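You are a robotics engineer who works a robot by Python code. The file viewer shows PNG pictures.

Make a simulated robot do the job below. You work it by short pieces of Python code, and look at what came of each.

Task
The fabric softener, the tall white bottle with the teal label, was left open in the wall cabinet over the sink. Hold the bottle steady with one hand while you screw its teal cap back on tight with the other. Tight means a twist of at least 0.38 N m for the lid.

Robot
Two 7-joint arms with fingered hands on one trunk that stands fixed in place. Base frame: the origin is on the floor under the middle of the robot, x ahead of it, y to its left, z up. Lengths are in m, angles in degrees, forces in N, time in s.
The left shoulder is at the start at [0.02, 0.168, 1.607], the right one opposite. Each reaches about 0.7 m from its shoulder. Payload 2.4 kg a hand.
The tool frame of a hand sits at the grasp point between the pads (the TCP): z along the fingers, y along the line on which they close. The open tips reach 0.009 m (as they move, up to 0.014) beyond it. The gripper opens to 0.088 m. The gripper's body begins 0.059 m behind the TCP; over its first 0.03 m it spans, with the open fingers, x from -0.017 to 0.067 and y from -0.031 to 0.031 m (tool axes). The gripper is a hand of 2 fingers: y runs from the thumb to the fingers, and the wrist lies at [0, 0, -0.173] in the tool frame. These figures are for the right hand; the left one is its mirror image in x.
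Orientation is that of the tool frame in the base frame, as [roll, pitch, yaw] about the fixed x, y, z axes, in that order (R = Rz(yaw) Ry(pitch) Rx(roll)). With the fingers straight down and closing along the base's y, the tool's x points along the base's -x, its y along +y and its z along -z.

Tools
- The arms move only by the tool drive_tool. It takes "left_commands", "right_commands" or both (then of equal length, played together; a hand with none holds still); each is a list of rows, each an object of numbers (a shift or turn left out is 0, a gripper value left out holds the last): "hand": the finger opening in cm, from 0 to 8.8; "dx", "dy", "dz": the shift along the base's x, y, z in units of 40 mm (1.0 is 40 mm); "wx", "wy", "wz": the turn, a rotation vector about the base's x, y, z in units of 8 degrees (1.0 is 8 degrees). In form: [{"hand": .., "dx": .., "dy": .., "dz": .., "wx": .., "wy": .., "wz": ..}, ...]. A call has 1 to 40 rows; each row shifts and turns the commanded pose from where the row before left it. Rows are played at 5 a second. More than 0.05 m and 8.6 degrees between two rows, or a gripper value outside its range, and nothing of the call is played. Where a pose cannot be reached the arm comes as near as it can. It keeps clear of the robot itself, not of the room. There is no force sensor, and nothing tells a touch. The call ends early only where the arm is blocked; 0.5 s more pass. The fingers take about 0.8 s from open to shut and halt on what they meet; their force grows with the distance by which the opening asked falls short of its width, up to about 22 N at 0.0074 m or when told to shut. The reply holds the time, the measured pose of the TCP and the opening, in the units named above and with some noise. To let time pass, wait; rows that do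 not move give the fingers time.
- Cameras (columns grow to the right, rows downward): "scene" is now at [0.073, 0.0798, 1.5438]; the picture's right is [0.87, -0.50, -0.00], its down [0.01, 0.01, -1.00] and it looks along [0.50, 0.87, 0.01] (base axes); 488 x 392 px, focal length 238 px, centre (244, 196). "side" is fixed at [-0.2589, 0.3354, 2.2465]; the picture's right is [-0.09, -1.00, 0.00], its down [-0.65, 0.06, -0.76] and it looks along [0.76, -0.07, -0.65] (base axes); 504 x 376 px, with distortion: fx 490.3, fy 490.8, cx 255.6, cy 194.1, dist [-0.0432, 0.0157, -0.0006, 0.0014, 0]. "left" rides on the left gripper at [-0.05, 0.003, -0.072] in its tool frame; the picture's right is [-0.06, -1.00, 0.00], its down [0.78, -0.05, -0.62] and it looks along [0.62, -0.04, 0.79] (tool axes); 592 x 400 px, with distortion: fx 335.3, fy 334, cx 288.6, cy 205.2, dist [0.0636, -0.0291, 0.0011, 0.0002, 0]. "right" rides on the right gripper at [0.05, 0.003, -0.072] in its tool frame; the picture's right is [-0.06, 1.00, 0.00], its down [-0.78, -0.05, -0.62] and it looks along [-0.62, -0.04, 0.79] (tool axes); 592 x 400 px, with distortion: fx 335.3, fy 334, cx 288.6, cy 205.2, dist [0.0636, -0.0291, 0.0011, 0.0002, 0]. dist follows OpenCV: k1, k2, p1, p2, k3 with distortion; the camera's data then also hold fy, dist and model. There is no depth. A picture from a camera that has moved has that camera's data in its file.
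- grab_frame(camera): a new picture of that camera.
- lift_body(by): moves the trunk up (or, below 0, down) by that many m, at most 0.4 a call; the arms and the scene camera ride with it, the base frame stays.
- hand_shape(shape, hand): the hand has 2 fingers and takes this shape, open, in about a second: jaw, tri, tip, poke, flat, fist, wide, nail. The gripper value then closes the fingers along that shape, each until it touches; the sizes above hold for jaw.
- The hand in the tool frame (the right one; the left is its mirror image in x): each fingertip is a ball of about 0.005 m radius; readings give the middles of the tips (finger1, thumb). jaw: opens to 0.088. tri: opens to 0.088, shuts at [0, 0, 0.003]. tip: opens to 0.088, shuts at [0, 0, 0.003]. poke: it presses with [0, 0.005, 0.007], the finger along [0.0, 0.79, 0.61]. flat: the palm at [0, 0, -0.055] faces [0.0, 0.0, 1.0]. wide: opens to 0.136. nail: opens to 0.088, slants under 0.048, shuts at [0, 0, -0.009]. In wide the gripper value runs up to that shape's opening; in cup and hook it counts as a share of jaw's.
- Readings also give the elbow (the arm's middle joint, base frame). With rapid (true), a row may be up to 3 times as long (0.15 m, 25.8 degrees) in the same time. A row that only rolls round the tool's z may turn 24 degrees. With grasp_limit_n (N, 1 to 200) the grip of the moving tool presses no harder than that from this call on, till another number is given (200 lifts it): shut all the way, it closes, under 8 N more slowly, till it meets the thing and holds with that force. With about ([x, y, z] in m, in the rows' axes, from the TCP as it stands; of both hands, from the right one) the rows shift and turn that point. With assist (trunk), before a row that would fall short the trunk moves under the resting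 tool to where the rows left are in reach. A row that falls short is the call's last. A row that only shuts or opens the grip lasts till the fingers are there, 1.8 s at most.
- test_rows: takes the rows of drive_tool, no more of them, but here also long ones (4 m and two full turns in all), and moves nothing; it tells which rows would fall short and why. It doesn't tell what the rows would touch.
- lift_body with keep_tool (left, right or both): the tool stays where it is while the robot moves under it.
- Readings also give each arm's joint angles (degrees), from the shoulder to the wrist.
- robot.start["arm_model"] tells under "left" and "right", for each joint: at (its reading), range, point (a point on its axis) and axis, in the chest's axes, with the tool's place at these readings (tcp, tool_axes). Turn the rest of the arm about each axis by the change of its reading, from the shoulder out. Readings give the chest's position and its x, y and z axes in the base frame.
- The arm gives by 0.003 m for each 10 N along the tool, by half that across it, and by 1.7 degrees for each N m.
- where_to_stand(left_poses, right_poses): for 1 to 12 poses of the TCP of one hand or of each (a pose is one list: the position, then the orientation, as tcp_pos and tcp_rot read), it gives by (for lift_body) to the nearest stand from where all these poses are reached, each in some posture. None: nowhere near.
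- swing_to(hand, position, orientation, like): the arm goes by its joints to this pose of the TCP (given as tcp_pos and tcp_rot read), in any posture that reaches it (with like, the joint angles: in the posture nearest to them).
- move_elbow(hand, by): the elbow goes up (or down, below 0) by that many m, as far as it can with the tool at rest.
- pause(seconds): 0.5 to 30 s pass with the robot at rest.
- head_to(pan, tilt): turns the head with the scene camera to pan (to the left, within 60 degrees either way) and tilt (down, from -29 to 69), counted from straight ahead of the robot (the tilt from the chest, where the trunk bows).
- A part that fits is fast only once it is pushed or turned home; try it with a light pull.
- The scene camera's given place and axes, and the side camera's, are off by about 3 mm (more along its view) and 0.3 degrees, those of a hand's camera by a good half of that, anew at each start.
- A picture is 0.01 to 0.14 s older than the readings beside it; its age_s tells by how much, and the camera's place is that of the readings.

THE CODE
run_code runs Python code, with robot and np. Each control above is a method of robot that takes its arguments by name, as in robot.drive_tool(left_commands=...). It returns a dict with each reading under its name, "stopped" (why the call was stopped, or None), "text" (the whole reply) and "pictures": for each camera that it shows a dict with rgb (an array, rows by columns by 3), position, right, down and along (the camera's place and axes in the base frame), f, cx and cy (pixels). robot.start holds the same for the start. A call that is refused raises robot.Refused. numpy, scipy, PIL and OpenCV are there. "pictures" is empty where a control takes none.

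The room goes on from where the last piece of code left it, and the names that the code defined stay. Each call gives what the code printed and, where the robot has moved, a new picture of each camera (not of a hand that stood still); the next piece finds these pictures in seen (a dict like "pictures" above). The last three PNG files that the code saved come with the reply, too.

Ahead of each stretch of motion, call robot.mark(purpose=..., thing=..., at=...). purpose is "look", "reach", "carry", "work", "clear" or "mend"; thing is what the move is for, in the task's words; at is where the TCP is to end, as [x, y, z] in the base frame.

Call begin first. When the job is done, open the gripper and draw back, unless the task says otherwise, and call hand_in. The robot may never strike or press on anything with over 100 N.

Request:
begin()

```text
The code runs in /workdir/runs/start0.
t: 0.0
left_tcp_pos: [0.2028, 0.2968, 1.7832]
left_tcp_rot: [-180.0, 0.0, -179.9]
left_grip_width: 0.0878
left_shape: jaw
left_fingertips: [[0.0002, 0.049, 0.0025], [-0.0003, -0.05, 0.003]]
left_joint angles: [15.6, 144.9, 13.3, 87.3, -31.8, 115.2, -79.7]
left_elbow: [-0.0149, 0.3181, 1.8285]
right_tcp_pos: [0.2466, 0.0404, 1.8062]
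right_tcp_rot: [179.8, -0.2, -180.0]
right_grip_width: 0.088
right_shape: jaw
right_fingertips: [[-0.0006, 0.0496, 0.0039], [-0.0001, -0.0486, 0.0034]]
right_joint angles: [155.7, 2.2, -102.8, 58.8, -26.8, 114.9, 153.9]
right_elbow: [0.1382, -0.1496, 1.8521]
trunk travel left (down, up): [-0.835, 0.015]
chest position: [0.0041, 0.0022, 1.6062]
chest axes: [[1.0, 0.0004, -0.0014], [-0.0004, 1.0, -0.0013], [0.0014, 0.0013, 1.0]]
head pan, tilt: [60.2, -0.8]
at 0 s; pictures: scene, right, left, side
```

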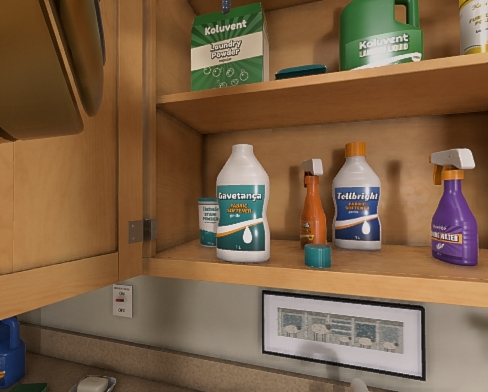

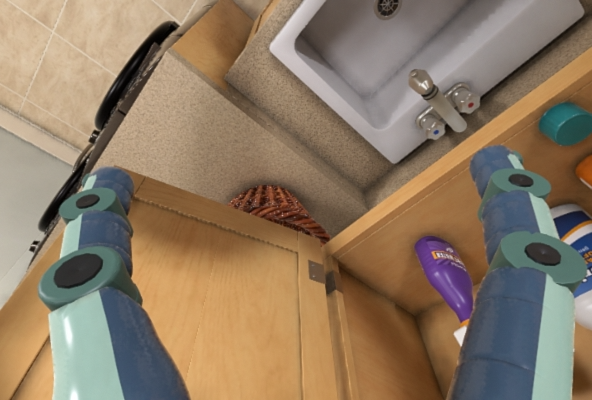

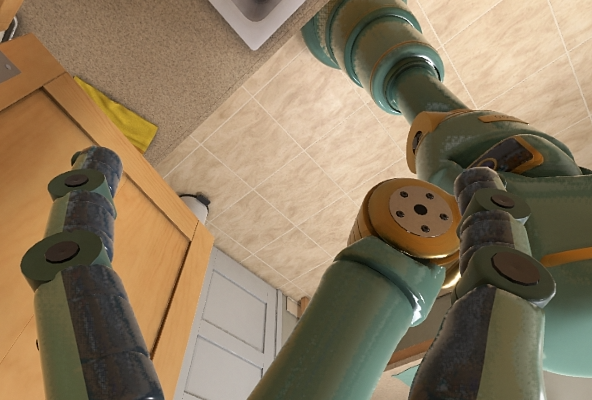

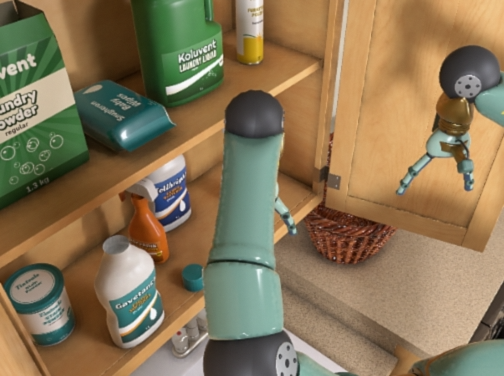

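```python
import numpy as np, cv2, json
from PIL import Image
S=robot.start
print(S.keys())
for k,v in S.items():
    if k not in ('pictures','text'): print(k, v)
for c,p in S['pictures'].items():
    print(c,{k:(v if k!='rgb' else v.shape) for k,v in p.items()})
def save(img,name,s=3,box=None):
    if box is not None:
        img=img[box[1]:box[3],box[0]:box[2]]
    Image.fromarray(cv2.resize(np.ascontiguousarray(img),None,fx=s,fy=s,interpolation=cv2.INTER_CUBIC)).save(name)
save(S['pictures']['scene']['rgb'],'scene.png',3)
save(S['pictures']['side']['rgb'],'side.png',3)
save(S['pictures']['right']['rgb'],'right.png',2)
```

```text
dict_keys(['stopped', 'text', 't', 'left_tcp_pos', 'left_tcp_rot', 'left_grip_width', 'left_shape', 'left_fingertips', 'left_joint angles', 'left_elbow', 'right_tcp_pos', 'right_tcp_rot', 'right_grip_width', 'right_shape', 'right_fingertips', 'right_joint angles', 'right_elbow', 'trunk travel left (down, up)', 'chest position', 'chest axes', 'head pan, tilt', 'pictures', 'arm_model'])
stopped None
t 0.0
left_tcp_pos [0.2028, 0.2968, 1.7832]
left_tcp_rot [-180.0, 0.0, -179.9]
left_grip_width 0.0878
left_shape jaw
left_fingertips [[0.0002, 0.049, 0.0025], [-0.0003, -0.05, 0.003]]
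left_joint angles [15.6, 144.9, 13.3, 87.3, -31.8, 115.2, -79.7]
left_elbow [-0.0149, 0.3181, 1.8285]
right_tcp_pos [0.2466, 0.0404, 1.8062]
right_tcp_rot [179.8, -0.2, -180.0]
right_grip_width 0.088
right_shape jaw
right_fingertips [[-0.0006, 0.0496, 0.0039], [-0.0001, -0.0486, 0.0034]]
right_joint angles [155.7, 2.2, -102.8, 58.8, -26.8, 114.9, 153.9]
right_elbow [0.1382, -0.1496, 1.8521]
trunk travel left (down, up) [-0.835, 0.015]
chest position [0.0041, 0.0022, 1.6062]
chest axes [[1.0, 0.0004, -0.0014], [-0.0004, 1.0, -0.0013], [0.0014, 0.0013, 1.0]]
head pan, tilt [60.2, -0.8]
arm_model {'left': {'at': [15.62, 144.9, 13.3, 87.28, -31.85, 115.2, -79.75], 'range': [[-66.0, 170.0], [-23.0, 147.0], [-147.0, 147.0], [2.0, 144.0], [-164.0, 164.0], [-115.0, 115.0], [-172.0, 172.0]], 'point': [[0.0175, 0.1016, 0.0005], [0.0175, 0.1657, 0.0006], [-0.0005, 0.2123, 0.0645], [-0.0177, 0.3157, 0.2245], [0.0461, 0.3189, 0.2798], [0.1971, 0.2915, 0.3523], [0.1972, 0.2916, 0.2973]], 'axis': [[0.0, -1.0, -0.0013], [0.9626, -0.0004, 0.2708], [0.2216, -0.574, -0.7883], [0.3729, 0.7968, -0.4754], [-0.8895, 0.1612, -0.4276], [0.1774, 0.9841, 0.0019], [-0.0023, -0.0015, 1.0]], 'slides': [False, False, False, False, False, False, False], 'tcp': [0.1975, 0.2918, 0.1793], 'tool_axes': [[-1.0, -0.0006, -0.0023], [-0.0006, 1.0, 0.0015], [0.0023, 0.0015, -1.0]]}, 'right': {'at': [155.72, 2.18, -102.83, 58.82, -26.76, 114.86, 153.95], 'range': [[-66.0, 170.0], [-23.0, 147.0], [-147.0, 147.0], [2.0, 144.0], [-164.0, 164.0], [-115.0, 115.0], [-172.0, 172.0]], 'point': [[0.0175, -0.1058, 0.0002], [0.0175, -0.1699, 0.0002], [0.0507, -0.1731, 0.0741], [0.1342, -0.1538, 0.2451], [0.1725, -0.1036, 0.3012], [0.2401, 0.0344, 0.3732], [0.2402, 0.0346, 0.3182]], 'axis': [[0.0, -1.0, -0.0013], [0.9122, 0.0005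, -0.4097], [0.4095, -0.0393, 0.9115], [-0.886, 0.2214, 0.4075], [0.3983, 0.8133, 0.4242], [-0.898, 0.4399, -0.0002], [0.002, 0.0036, -1.0]], 'slides': [False, False, False, False, False, False, False], 'tcp': [0.2405, 0.035, 0.2001], 'tool_axes': [[-1.0, 0.0009, -0.002], [0.0008, 1.0, 0.0036], [0.002, 0.0036, -1.0]]}}
scene {'position': array([0.073 , 0.0798, 1.5438]), 'right': array([ 8.676e-01, -4.972e-01, -7.000e-04]), 'down': array([ 0.0056,  0.0112, -0.9999]), 'along': array([0.4972, 0.8675, 0.0125]), 'f': 237.6, 'cx': 244.0, 'cy': 196.0, 'age_s': 0.05, 'rgb': (392, 488, 3)}
right {'position': array([0.1967, 0.0433, 1.8769]), 'right': array([6.190e-02, 9.981e-01, 5.000e-04]), 'down': array([ 0.785 , -0.049 ,  0.6175]), 'along': array([ 0.6163, -0.0377, -0.7866]), 'f': 335.3, 'cx': 288.6, 'cy': 205.2, 'fy': 334.0, 'dist': array([ 0.0636, -0.0291,  0.0011,  0.0002,  0.    ]), 'model': 'radial', 'age_s': 0.021, 'rgb': (400, 592, 3)}
left {'position': array([0.2528, 0.2992, 1.8552]), 'right': array([ 0.0629, -0.998 ,  0.0018]), 'down': array([-0.7839, -0.0483,  0.6191]), 'along': array([-0.6177, -0.0404, -0.7854]), 'f': 335.3, 'cx': 288.6, 'cy': 205.2, 'fy': 334.0, 'dist': array([ 0.0636, -0.0291,  0.0011,  0.0002,  0.    ]), 'model': 'radial', 'age_s': 0.05, 'rgb': (400, 592, 3)}
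side {'position': array([-0.2589,  0.3354,  2.2465]), 'right': array([-0.0861, -0.9963,  0.    ]), 'down': array([-0.6485,  0.056 , -0.7591]), 'along': array([ 0.7563, -0.0653, -0.6509]), 'f': 490.3, 'cx': 255.6, 'cy': 194.1, 'fy': 490.8, 'dist': array([-0.0432,  0.0157, -0.0006,  0.0014,  0.    ]), 'model': 'radial', 'age_s': 0.06, 'rgb': (376, 504, 3)}
at 0 s; pictures: scene.png, side.png, right.png
```

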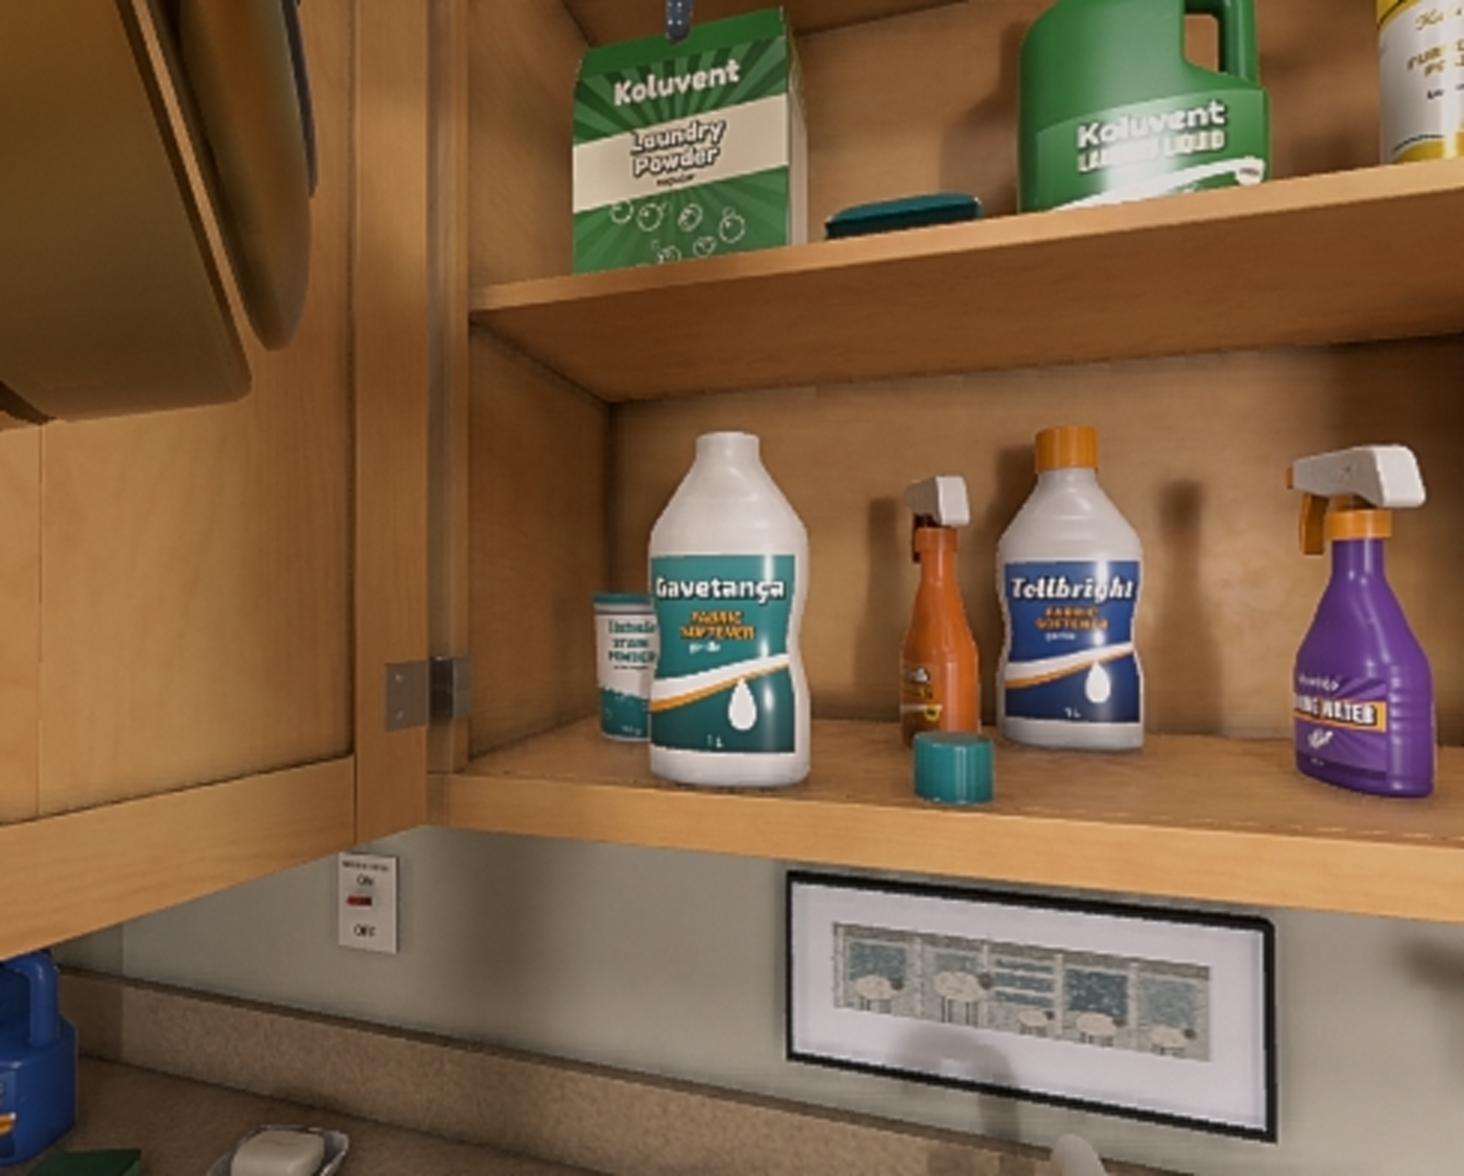

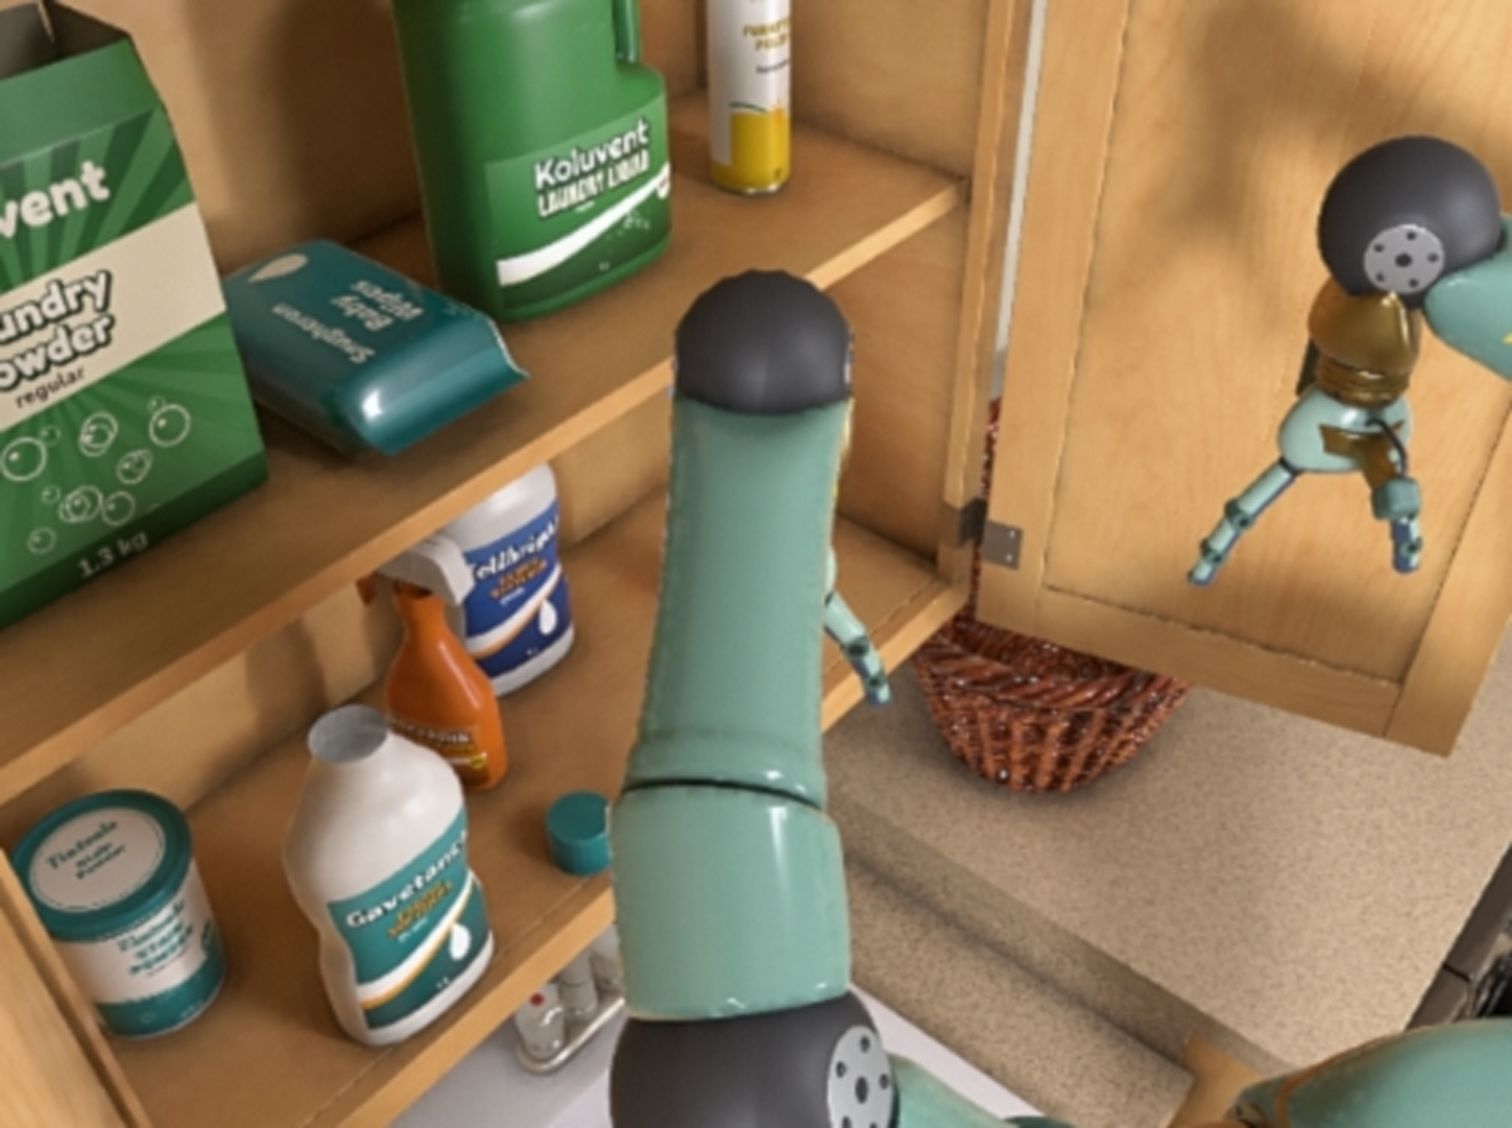

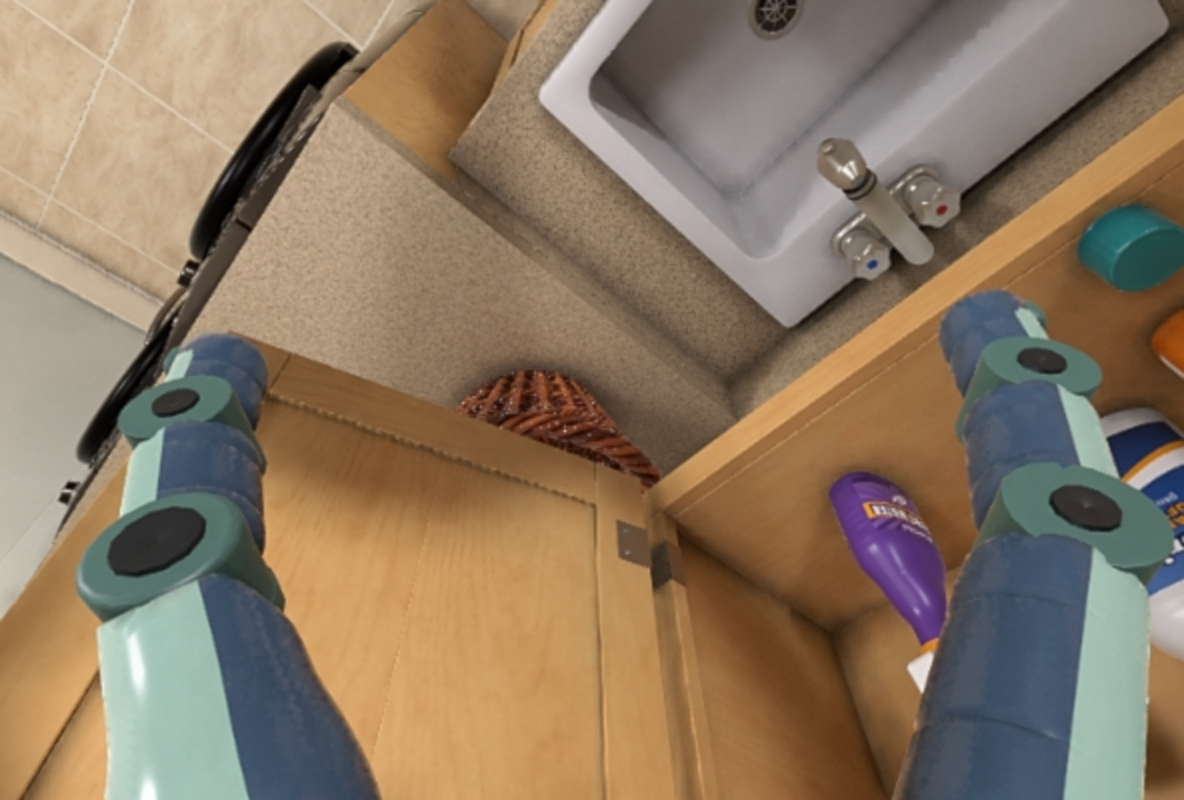

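```python
P0=S['pictures']
def ray(p,u,v):
    fx=p['f']; fy=p.get('fy',fx)
    if p.get('dist') is not None:
        K=np.array([[fx,0,p['cx']],[0,fy,p['cy']],[0,0,1.]])
        x,y=cv2.undistortPoints(np.array([[[u,v]]],float),K,np.array(p['dist'],float))[0,0]
    else:
        x,y=(u-p['cx'])/fx,(v-p['cy'])/fy
    d=np.array(p['along'])+x*np.array(p['right'])+y*np.array(p['down'])
    return np.array(p['position'],float),d/np.linalg.norm(d)
def proj(p,X):
    X=np.atleast_2d(np.array(X,float))-np.array(p['position'])
    x=X@np.array(p['right']);y=X@np.array(p['down']);z=X@np.array(p['along'])
    x=x/z;y=y/z
    fx=p['f']; fy=p.get('fy',fx)
    if p.get('dist') is not None:
        k1,k2,p1,p2,k3=p['dist']; r2=x*x+y*y
        c=1+k1*r2+k2*r2**2+k3*r2**3
        x,y=x*c+2*p1*x*y+p2*(r2+2*x*x), y*c+p1*(r2+2*y*y)+2*p2*x*y
    return np.stack([fx*x+p['cx'],fy*y+p['cy']],1)
def tri(*obs):
    A=np.zeros((3,3));b=np.zeros(3);R=[]
    for p,u,v in obs:
        o,d=ray(p,u,v);M=np.eye(3)-np.outer(d,d);A+=M;b+=M@o;R.append((o,M))
    X=np.linalg.solve(A,b)
    return X,[round(float(np.linalg.norm(M@(X-o))),4) for o,M in R]
def onz(p,u,v,z):
    o,d=ray(p,u,v);return o+d*(z-o[2])/d[2]
def crop(p,name,box,s=8,pts=None,grid=10):
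    img=p['rgb'][box[1]:box[3],box[0]:box[2]]
    im=cv2.resize(np.ascontiguousarray(img),None,fx=s,fy=s,interpolation=cv2.INTER_CUBIC)
    if grid:
        for u in range((box[0]//grid+1)*grid,box[2],grid):
            x=int((u-box[0])*s);cv2.line(im,(x,0),(x,8),(255,255,0),1);cv2.putText(im,str(u),(x-12,20),0,0.4,(255,255,0),1)
        for v in range((box[1]//grid+1)*grid,box[3],grid):
            y=int((v-box[1])*s);cv2.line(im,(0,y),(8,y),(255,255,0),1);cv2.putText(im,str(v),(10,y+4),0,0.4,(255,255,0),1)
    if pts is not None:
        for u,v in pts:
            cv2.circle(im,(int(round((u-box[0])*s)),int(round((v-box[1])*s))),1,(255,0,0),-1)
    Image.fromarray(im).save(name)
crop(P0['scene'],'a.png',(190,130,350,280),8)
crop(P0['side'],'b.png',(80,220,220,360),8)
crop(P0['right'],'c.png',(500,60,592,190),8)
```

```text
at 0 s; pictures: a.png, b.png, c.png
```

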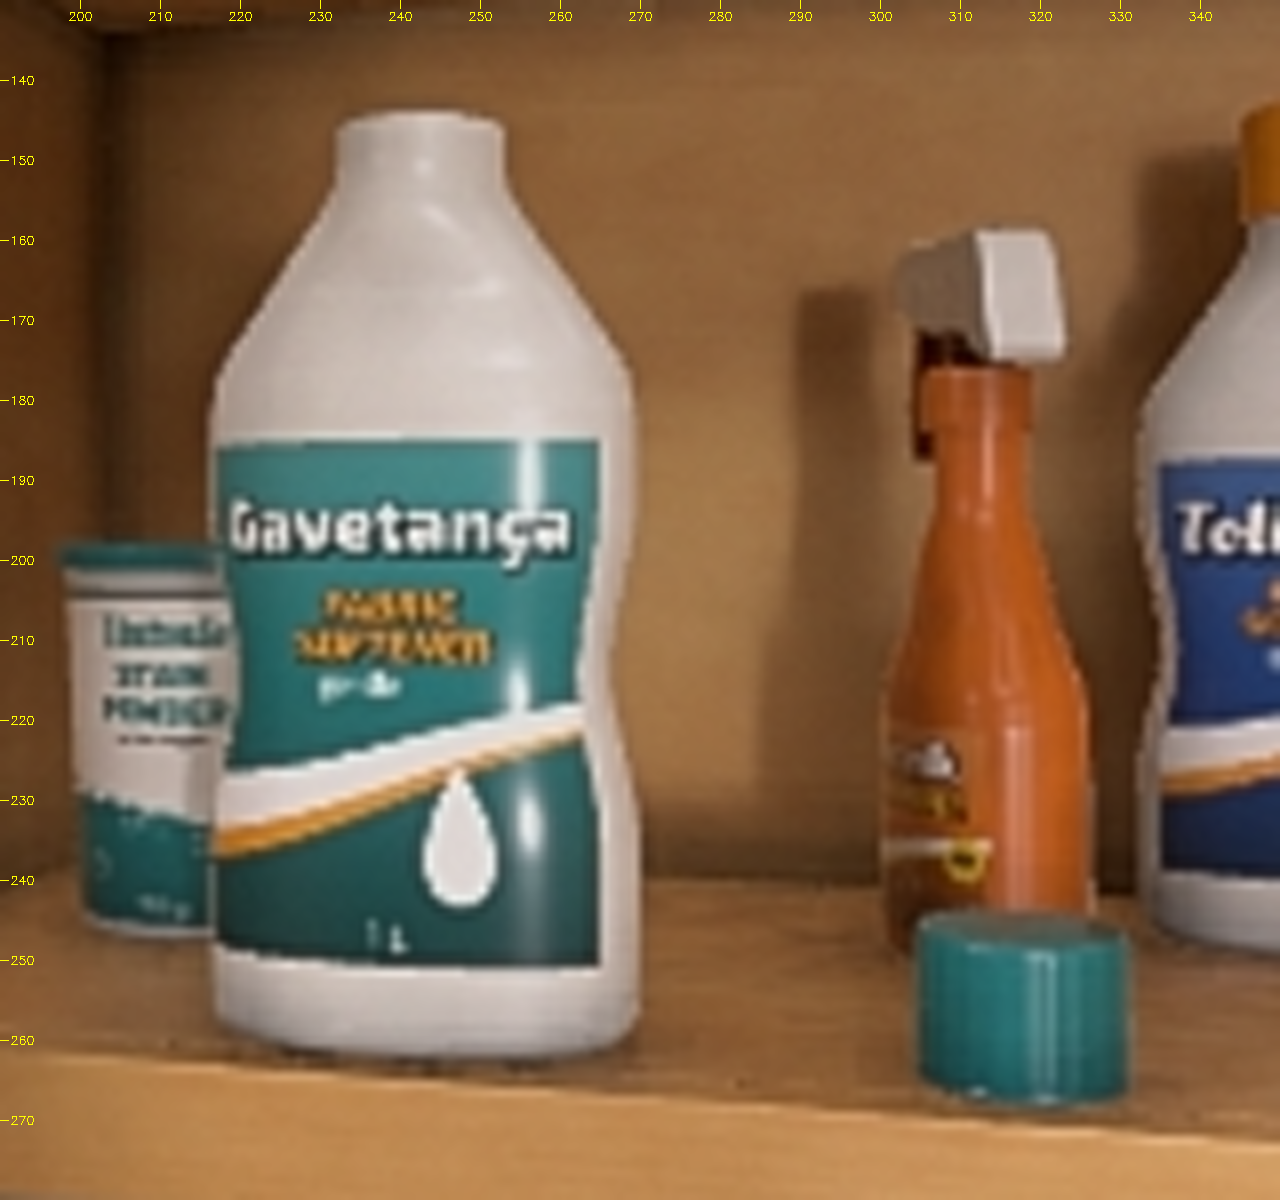

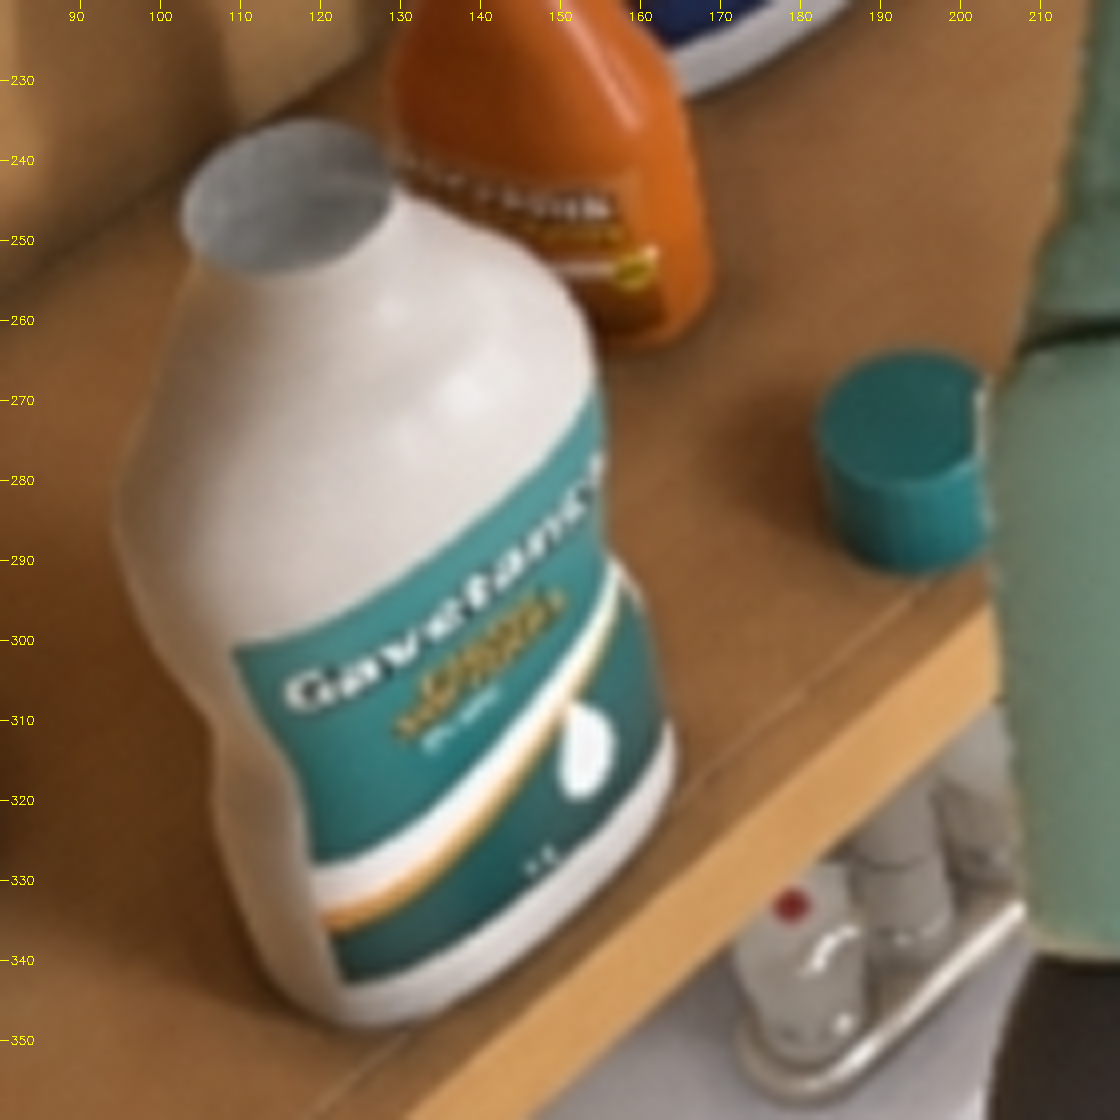

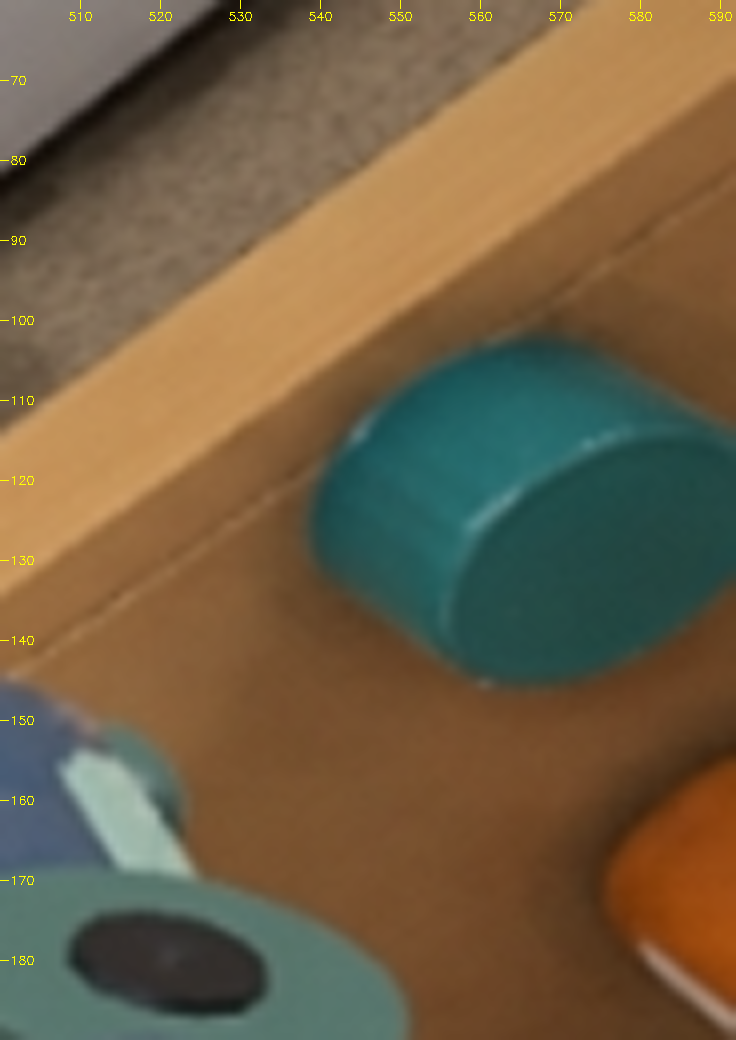

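```python
sc,sd,rc,lc=P0['scene'],P0['side'],P0['right'],P0['left']
np.set_printoptions(precision=4,suppress=True)
neck,e=tri((sc,242.6,145.7),(sd,116,244.8));print('neck',neck,e)
cap,e=tri((sc,318.1,246),(sd,193.3,272),(rc,575.5,130));print('captop',cap,e)
print(tri((sc,318.1,246),(sd,193.3,272)),tri((sc,318.1,246),(rc,575.5,130)))
for nm,X,wpx in (('neck',neck,21),('cap',cap,26.8),('body',neck,53)):
    d=(X-sc['position']);z=d@sc['along'];x=d@sc['right'];print(nm,'depth',z,'diam',wpx/sc['f']*z*np.cos(np.arctan(x/z)))
# cap bottom
o,d=ray(sc,318,268.3)
dist=np.linalg.norm((cap-o)[:2])-0.022
print('cap bottom',o+d*dist/np.linalg.norm(d[:2]))
```

```text
neck [0.3196 0.5176 1.6562] [0.001, 0.001]
captop [0.4241 0.4084 1.4539] [0.0018, 0.0008, 0.0022]
(array([0.4249, 0.4077, 1.4527]), [0.0006, 0.0006]) (array([0.4253, 0.4097, 1.4533]), [0.0019, 0.0019])
neck depth 0.5037785284860418 diam 0.04452459618205237
cap depth 0.4584576436022914 diam 0.049417698590918074
body depth 0.5037785284860418 diam 0.11237159988803695
cap bottom [0.4088 0.3925 1.4163]
at 0 s; pictures: none, as the robot has not moved
```

```python
zs=1.416
print('front edge top (scene)',[onz(sc,u,v,zs) for u,v in [(143,257.5),(190,261.5),(270,266.7),(350,272.8),(487,280)]])
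print('front edge top (side)',[onz(sd,u,v,zs) for u,v in [(131,360),(202,296),(322,195)]])
print('front edge top (right)',[onz(rc,u,v,zs) for u,v in [(500,134),(592,69.5),(332,257)]])
print('back corner', onz(sc,203,238,zs), onz(rc,416,314,zs), onz(sc,420,247,zs))
print('bottle base', [onz(sd,u,v,zs) for u,v in [(114,342),(125,348.5),(140,343),(155,331),(164,318)]])
print('hinge R',tri((sd,1002/3,544/3),(rc,631/2,542/2)))
print('door R bottom corner', ray(sd,1450/3,755/3))
crop(sc,'a.png',(0,0,244,330),4,grid=20)
crop(sc,'b.png',(244,0,488,330),4,grid=20)
save(lc['rgb'],'c.png',2)
```

```text
front edge top (scene) [array([0.1405, 0.6417, 1.416 ]), array([0.2195, 0.5578, 1.416 ]), array([0.3392, 0.4458, 1.416 ]), array([0.4371, 0.3466, 1.416 ]), array([0.5915, 0.2155, 1.416 ])]
front edge top (side) [array([0.2498, 0.5266, 1.416 ]), array([0.3886, 0.3926, 1.416 ]), array([0.6876, 0.0806, 1.416 ])]
front edge top (right) [array([0.4436, 0.3396, 1.416 ]), array([0.3583, 0.4262, 1.416 ]), array([0.694, 0.099, 1.416])]
back corner [0.3443 0.8236 1.416 ] [0.895  0.2942 1.416 ] [0.7926 0.3961 1.416 ]
bottle base [array([0.2915, 0.5635, 1.416 ]), array([0.2754, 0.5405, 1.416 ]), array([0.2853, 0.5128, 1.416 ]), array([0.3102, 0.4856, 1.416 ]), array([0.3396, 0.4694, 1.416 ])]
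hinge R (array([0.6562, 0.0626, 1.4843]), [0.0013, 0.0013])
door R bottom corner (array([-0.2589,  0.3354,  2.2465]), array([ 0.5757, -0.4727, -0.6672]))
at 0 s; pictures: a.png, b.png, c.png
```

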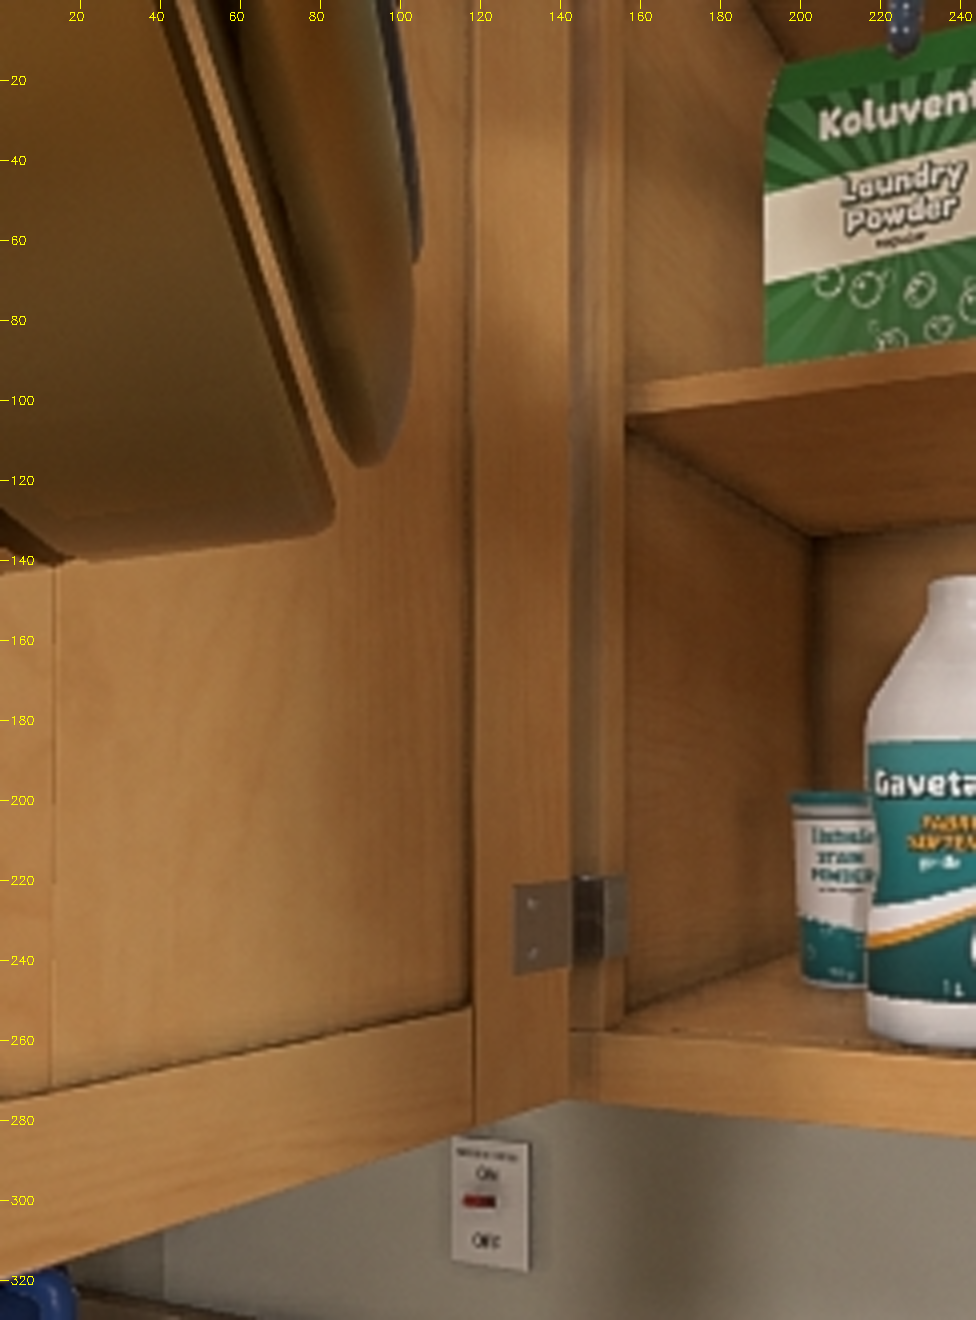

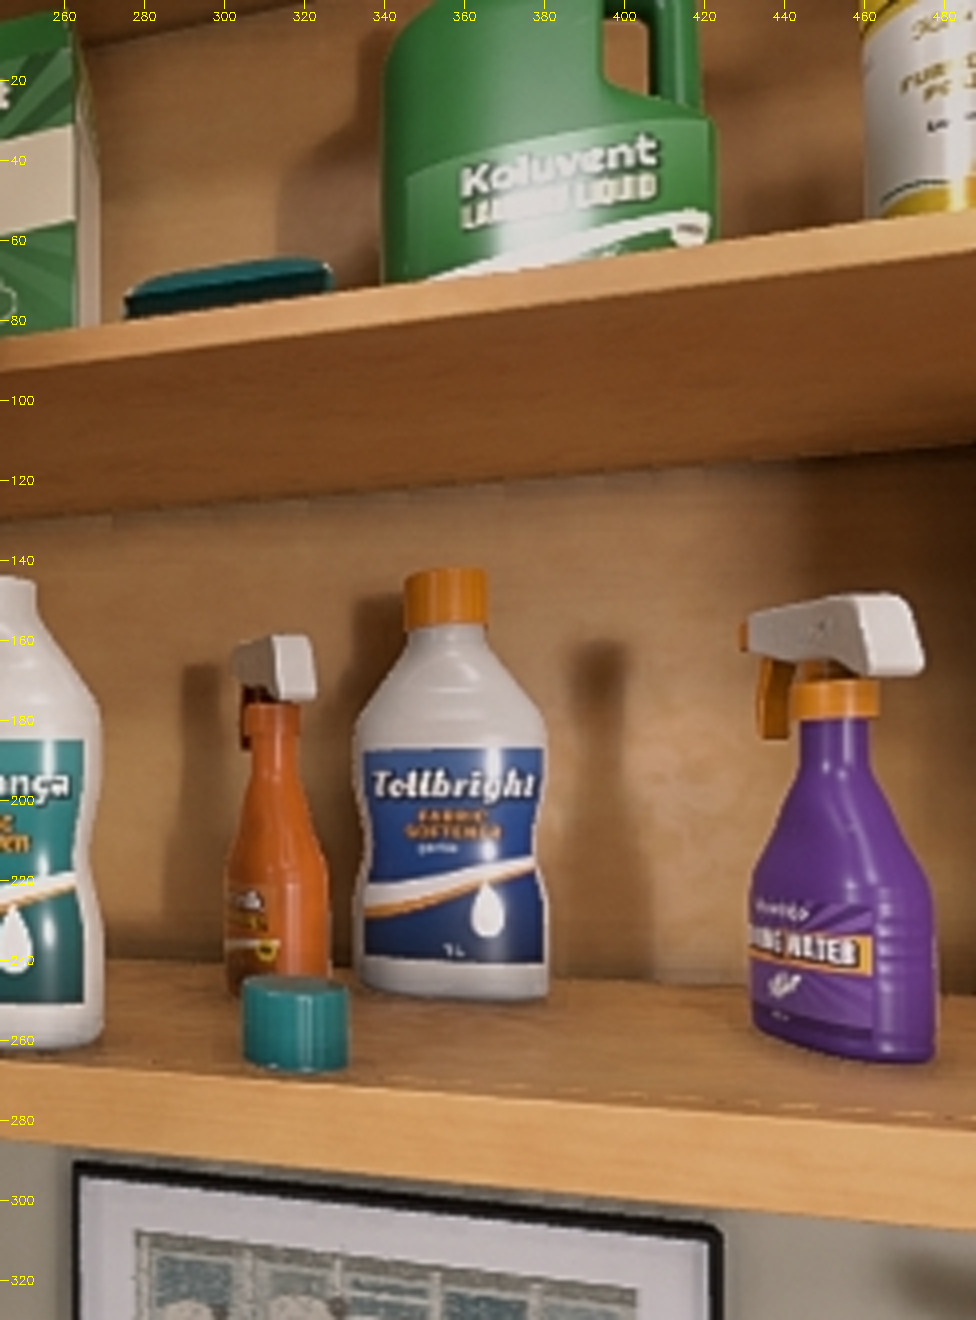

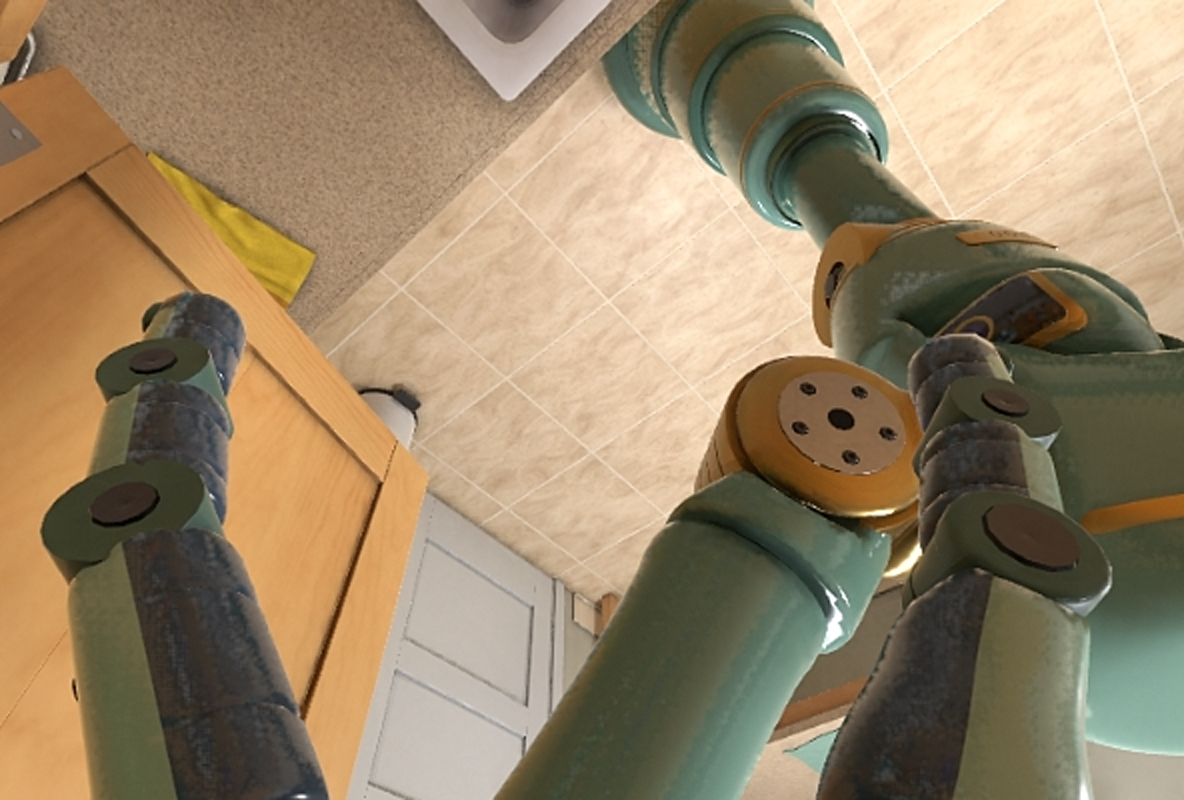

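```python
N=np.array([1,1,0])/2**.5; A=np.array([1,-1,0])/2**.5; Z=np.array([0,0,1.])
def cab(X): X=np.array(X);return np.array([X@A,X@N,X[2]])
def base(a,d,z): return a*A+d*N+z*Z
def ond(p,u,v,dd):
    o,d=ray(p,u,v);return o+d*(dd-o@N)/(d@N)
print('neck',cab(neck),'cap',cab(cap))
print('back upper corner',cab(ond(sc,203,134.5,0.83)),cab(ond(sc,420,115,0.83)))
# upper shelf front edge: intersect planes from scene and side
def plane(p,a,b):
    o,d1=ray(p,*a);_,d2=ray(p,*b);n=np.cross(d1,d2);n/=np.linalg.norm(n);return n,n@o
def line2(p1,p2,aa):
    M=np.array([p1[0],p2[0],A]);return [cab(np.linalg.solve(M,[p1[1],p2[1],a])) for a in aa]
print('upper front top edge',line2(plane(sc,(157,96),(487,53)),plane(sd,(0,258),(318,61)),[-.3,0,.3]))
print('upper front bottom edge',line2(plane(sc,(157,104),(487,62.5)),plane(sd,(0,268),(320,68)),[-.3,0,.3]))
print('lower front top edge',line2(plane(sc,(143,257.5),(487,280)),plane(sd,(131,360),(322,195)),[-.3,0,.3]))
print('lower front top edge',line2(plane(sc,(143,257.5),(487,280)),plane(rc,(592,69.5),(332,257)),[-.3,0,.3]))
print('lower front bot',cab(ond(sc,300,289,0.553)))
print('left stile',cab(ond(sc,151,257,0.553)),cab(ond(sc,143,257,0.553)))
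hl,e=tri((sc,133,238),(lc,8,67));print('left hinge screw',cab(hl),e)
dl=cab(onz(lc,214,238,1.378));print('left door free bottom corner',dl,cab(onz(lc,32,33,1.378)),cab(onz(sc,142,275,1.378)),cab(onz(sc,0,319,1.378)))
print('right door',cab(onz(sd,1450/3,755/3,1.378)),cab(onz(sd,980/3,615/3,1.378)),cab(onz(rc,115,165,1.378)),cab(onz(rc,321,240,1.378)))
print('orange',cab(tri((sc,312,180),(sd,138,200))[0]),cab(onz(sd,160,263,zs)),cab(onz(rc,576,170,zs)))
print('tub',cab(tri((sc,213,198),(sd,35,286))[0]))
print('purple',cab(onz(sc,455,263,zs)),cab(onz(rc,430,240,zs)))
print('blue',cab(onz(sc,357,249,zs)))
for k in ('left','right'):
    print(k,cab(S[k+'_tcp_pos']),cab(S[k+'_elbow']))
print('shoulders',cab([0.02,.168,1.607]),cab([0.02,-.168,1.607]))
```

```text
neck [-0.14    0.592   1.6562] cap [0.0111 0.5886 1.4539]
back upper corner [-0.3414  0.83    1.7576] [0.2792 0.83   1.7644]
upper front top edge [array([-0.3   ,  0.5761,  1.7786]), array([0.    , 0.5789, 1.7797]), array([0.3   , 0.5816, 1.7808])]
upper front bottom edge [array([-0.3   ,  0.5785,  1.7616]), array([-0.    ,  0.5787,  1.7629]), array([0.3   , 0.5788, 1.7641])]
lower front top edge [array([-0.3   ,  0.549 ,  1.4176]), array([0.    , 0.5439, 1.4214]), array([0.3   , 0.5389, 1.4252])]
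lower front top edge [array([-0.3   ,  0.5506,  1.4171]), array([-0.    ,  0.553 ,  1.4189]), array([0.3   , 0.5554, 1.4206])]
lower front bot [-0.0203  0.553   1.3803]
left stile [-0.3341  0.553   1.4184] [-0.3544  0.553   1.4171]
left hinge screw [-0.3381  0.5052  1.4662] [0.0018, 0.0018]
left door free bottom corner [-0.4443  0.1427  1.378 ] [-0.3394  0.5297  1.378 ] [-0.3562  0.5523  1.378 ] [-0.4173  0.3389  1.378 ]
right door [0.5448 0.1489 1.378 ] [0.4423 0.5331 1.378 ] [0.5319 0.1493 1.378 ] [0.4261 0.5396 1.378 ]
orange [0.0013 0.7203 1.5893] [0.0015 0.689  1.416 ] [0.0277 0.7006 1.416 ]
tub [-0.2542  0.716   1.5486]
purple [0.2763 0.6763 1.416 ] [0.266 0.664 1.416]
blue [0.1141 0.77   1.416 ]
left [-0.0665  0.3533  1.7832] [-0.2355  0.2144  1.8285]
right [0.1458 0.2029 1.8062] [ 0.2035 -0.0081  1.8521]
shoulders [-0.1047  0.1329  1.607 ] [ 0.1329 -0.1047  1.607 ]
at 0 s; pictures: none, as the robot has not moved
```

```python
from scipy.spatial.transform import Rotation as Rot
from scipy.optimize import least_squares
AM=S['arm_model']
def fk(arm,q,chest=None,full=False):
    m=AM[arm];R=np.eye(3);t=np.zeros(3);pts=[];axs=[]
    for i in range(7):
        p=np.array(m['point'][i]);ax=np.array(m['axis'][i]);ax=ax/np.linalg.norm(ax)
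        pts.append(R@p+t);axs.append(R@ax)
        Ri=Rot.from_rotvec(ax*np.radians(q[i]-m['at'][i])).as_matrix()
        t=t+R@(p-Ri@p);R=R@Ri
    c=np.array(S['chest position'] if chest is None else chest);CA=np.array(S['chest axes']).T
    pos=c+CA@(R@np.array(m['tcp'])+t);Rt=CA@R@np.array(m['tool_axes']).T
    if full: return pos,Rt,np.array([c+CA@p for p in pts]),np.array([CA@a for a in axs])
    return pos,Rt
for arm in('left','right'):
    p,R,pts,_=fk(arm,S[arm+'_joint angles'],full=True);print(p,Rot.from_matrix(R).as_euler('xyz',degrees=True),pts[3])
    for el in (2,10,20,60,144):
        q=list(S[arm+'_joint angles']);q[3]=el
        p,R,pts,_=fk(arm,q,full=True);print(el,np.linalg.norm(pts[5]-pts[1]),np.linalg.norm(p-pts[5]))
def rpy(R): return Rot.from_matrix(R).as_euler('xyz',degrees=True)
def Rm(r): return Rot.from_euler('xyz',r,degrees=True).as_matrix()
def sideR(az,pitch,xup):
    az,pt=np.radians(az),np.radians(pitch)
    z=np.array([np.cos(az)*np.cos(pt),np.sin(az)*np.cos(pt),-np.sin(pt)])
    y=np.array([-np.sin(az),np.cos(az),0.])*(-1 if xup else 1)
    return np.stack([np.cross(y,z),y,z],1)
def pose(p,R): return [float(x) for x in list(p)+list(rpy(R))]
capc=np.array([0.4245,0.408,1.437])
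for pt in (0,10,20,30):
    for back in (0,0.005,0.01,0.02):
        R=sideR(55,pt,True)
        r=robot.where_to_stand(right_poses=[pose(capc-back*R[:,2],R)])
        print(pt,back,r['text'] if isinstance(r,dict) else r)
```

```text
[0.2018 0.2941 1.7847] [-179.9744    0.0075 -179.9235] [-0.0133  0.3182  1.8303]
2 0.5208890128525459 0.17300088492727936
10 0.5228186944210653 0.17300087233777617
20 0.5216545980835986 0.17300086757506766
60 0.4779017193323268 0.17300095747760103
144 0.21381459037593054 0.1730009326526435
[0.2449 0.0374 1.806 ] [ 179.8719    0.035  -179.9819] [ 0.1388 -0.1513  1.8513]
2 0.520829623533506 0.17310182511452893
10 0.522761272241916 0.1731018273245206
20 0.5216000235808962 0.17310183009725513
60 0.4778624472848773 0.17310181663364252
144 0.21382029112125986 0.17310161286959416
code6:33: UserWarning: Gimbal lock detected. Setting third angle to zero since it is not possible to uniquely determine all angles.
  r=robot.where_to_stand(right_poses=[pose(capc-back*R[:,2],R)])
0 0 by: None
0 0.005 by: None
0 0.01 by: None
0 0.02 by: None
10 0 by: None
10 0.005 by: None
10 0.01 by: None
10 0.02 by: None
20 0 by: None
20 0.005 by: None
20 0.01 by: None
20 0.02 by: None
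30 0 by: None
30 0.005 by: None
30 0.01 by: None
30 0.02 by: None
at 0 s; pictures: scene, side
```

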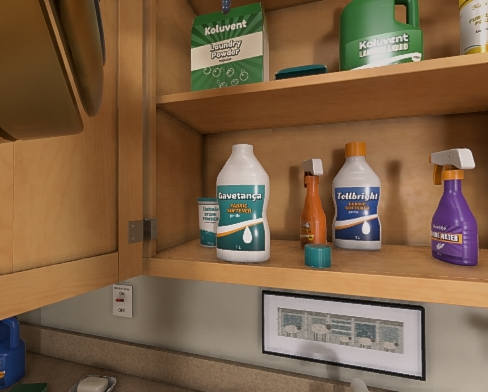

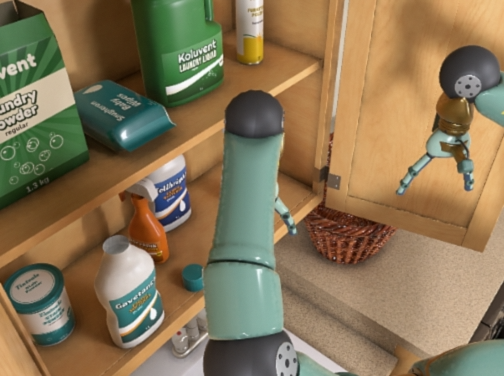

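```python
import warnings; warnings.filterwarnings('ignore')
for z in (1.437,1.3,1.1,0.95):
  for xup in (True,False):
    out=[]
    for back in (0,0.02,0.03,0.04,0.06,0.1):
        R=sideR(55,3,xup)
        p=capc-back*R[:,2];p[2]=z
        r=robot.where_to_stand(right_poses=[pose(p,R)])
        out.append((back,r['text']))
    print(z,xup,out)
print(r.keys())
```

```text
1.437 True [(0, 'by: None'), (0.02, 'by: None'), (0.03, 'by: None'), (0.04, 'by: None'), (0.06, 'by: None'), (0.1, 'by: -0.1')]
1.437 False [(0, 'by: None'), (0.02, 'by: None'), (0.03, 'by: None'), (0.04, 'by: None'), (0.06, 'by: None'), (0.1, 'by: -0.1')]
1.3 True [(0, 'by: None'), (0.02, 'by: None'), (0.03, 'by: None'), (0.04, 'by: None'), (0.06, 'by: None'), (0.1, 'by: -0.3')]
1.3 False [(0, 'by: None'), (0.02, 'by: None'), (0.03, 'by: None'), (0.04, 'by: None'), (0.06, 'by: None'), (0.1, 'by: -0.3')]
1.1 True [(0, 'by: None'), (0.02, 'by: None'), (0.03, 'by: None'), (0.04, 'by: None'), (0.06, 'by: -0.5'), (0.1, 'by: -0.5')]
1.1 False [(0, 'by: None'), (0.02, 'by: None'), (0.03, 'by: None'), (0.04, 'by: None'), (0.06, 'by: None'), (0.1, 'by: -0.5')]
0.95 True [(0, 'by: None'), (0.02, 'by: None'), (0.03, 'by: None'), (0.04, 'by: None'), (0.06, 'by: -0.6'), (0.1, 'by: -0.6')]
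0.95 False [(0, 'by: None'), (0.02, 'by: None'), (0.03, 'by: None'), (0.04, 'by: None'), (0.06, 'by: None'), (0.1, 'by: -0.6')]
dict_keys(['stopped', 'text', 'by', 'pictures'])
at 0 s; pictures: scene, side
```

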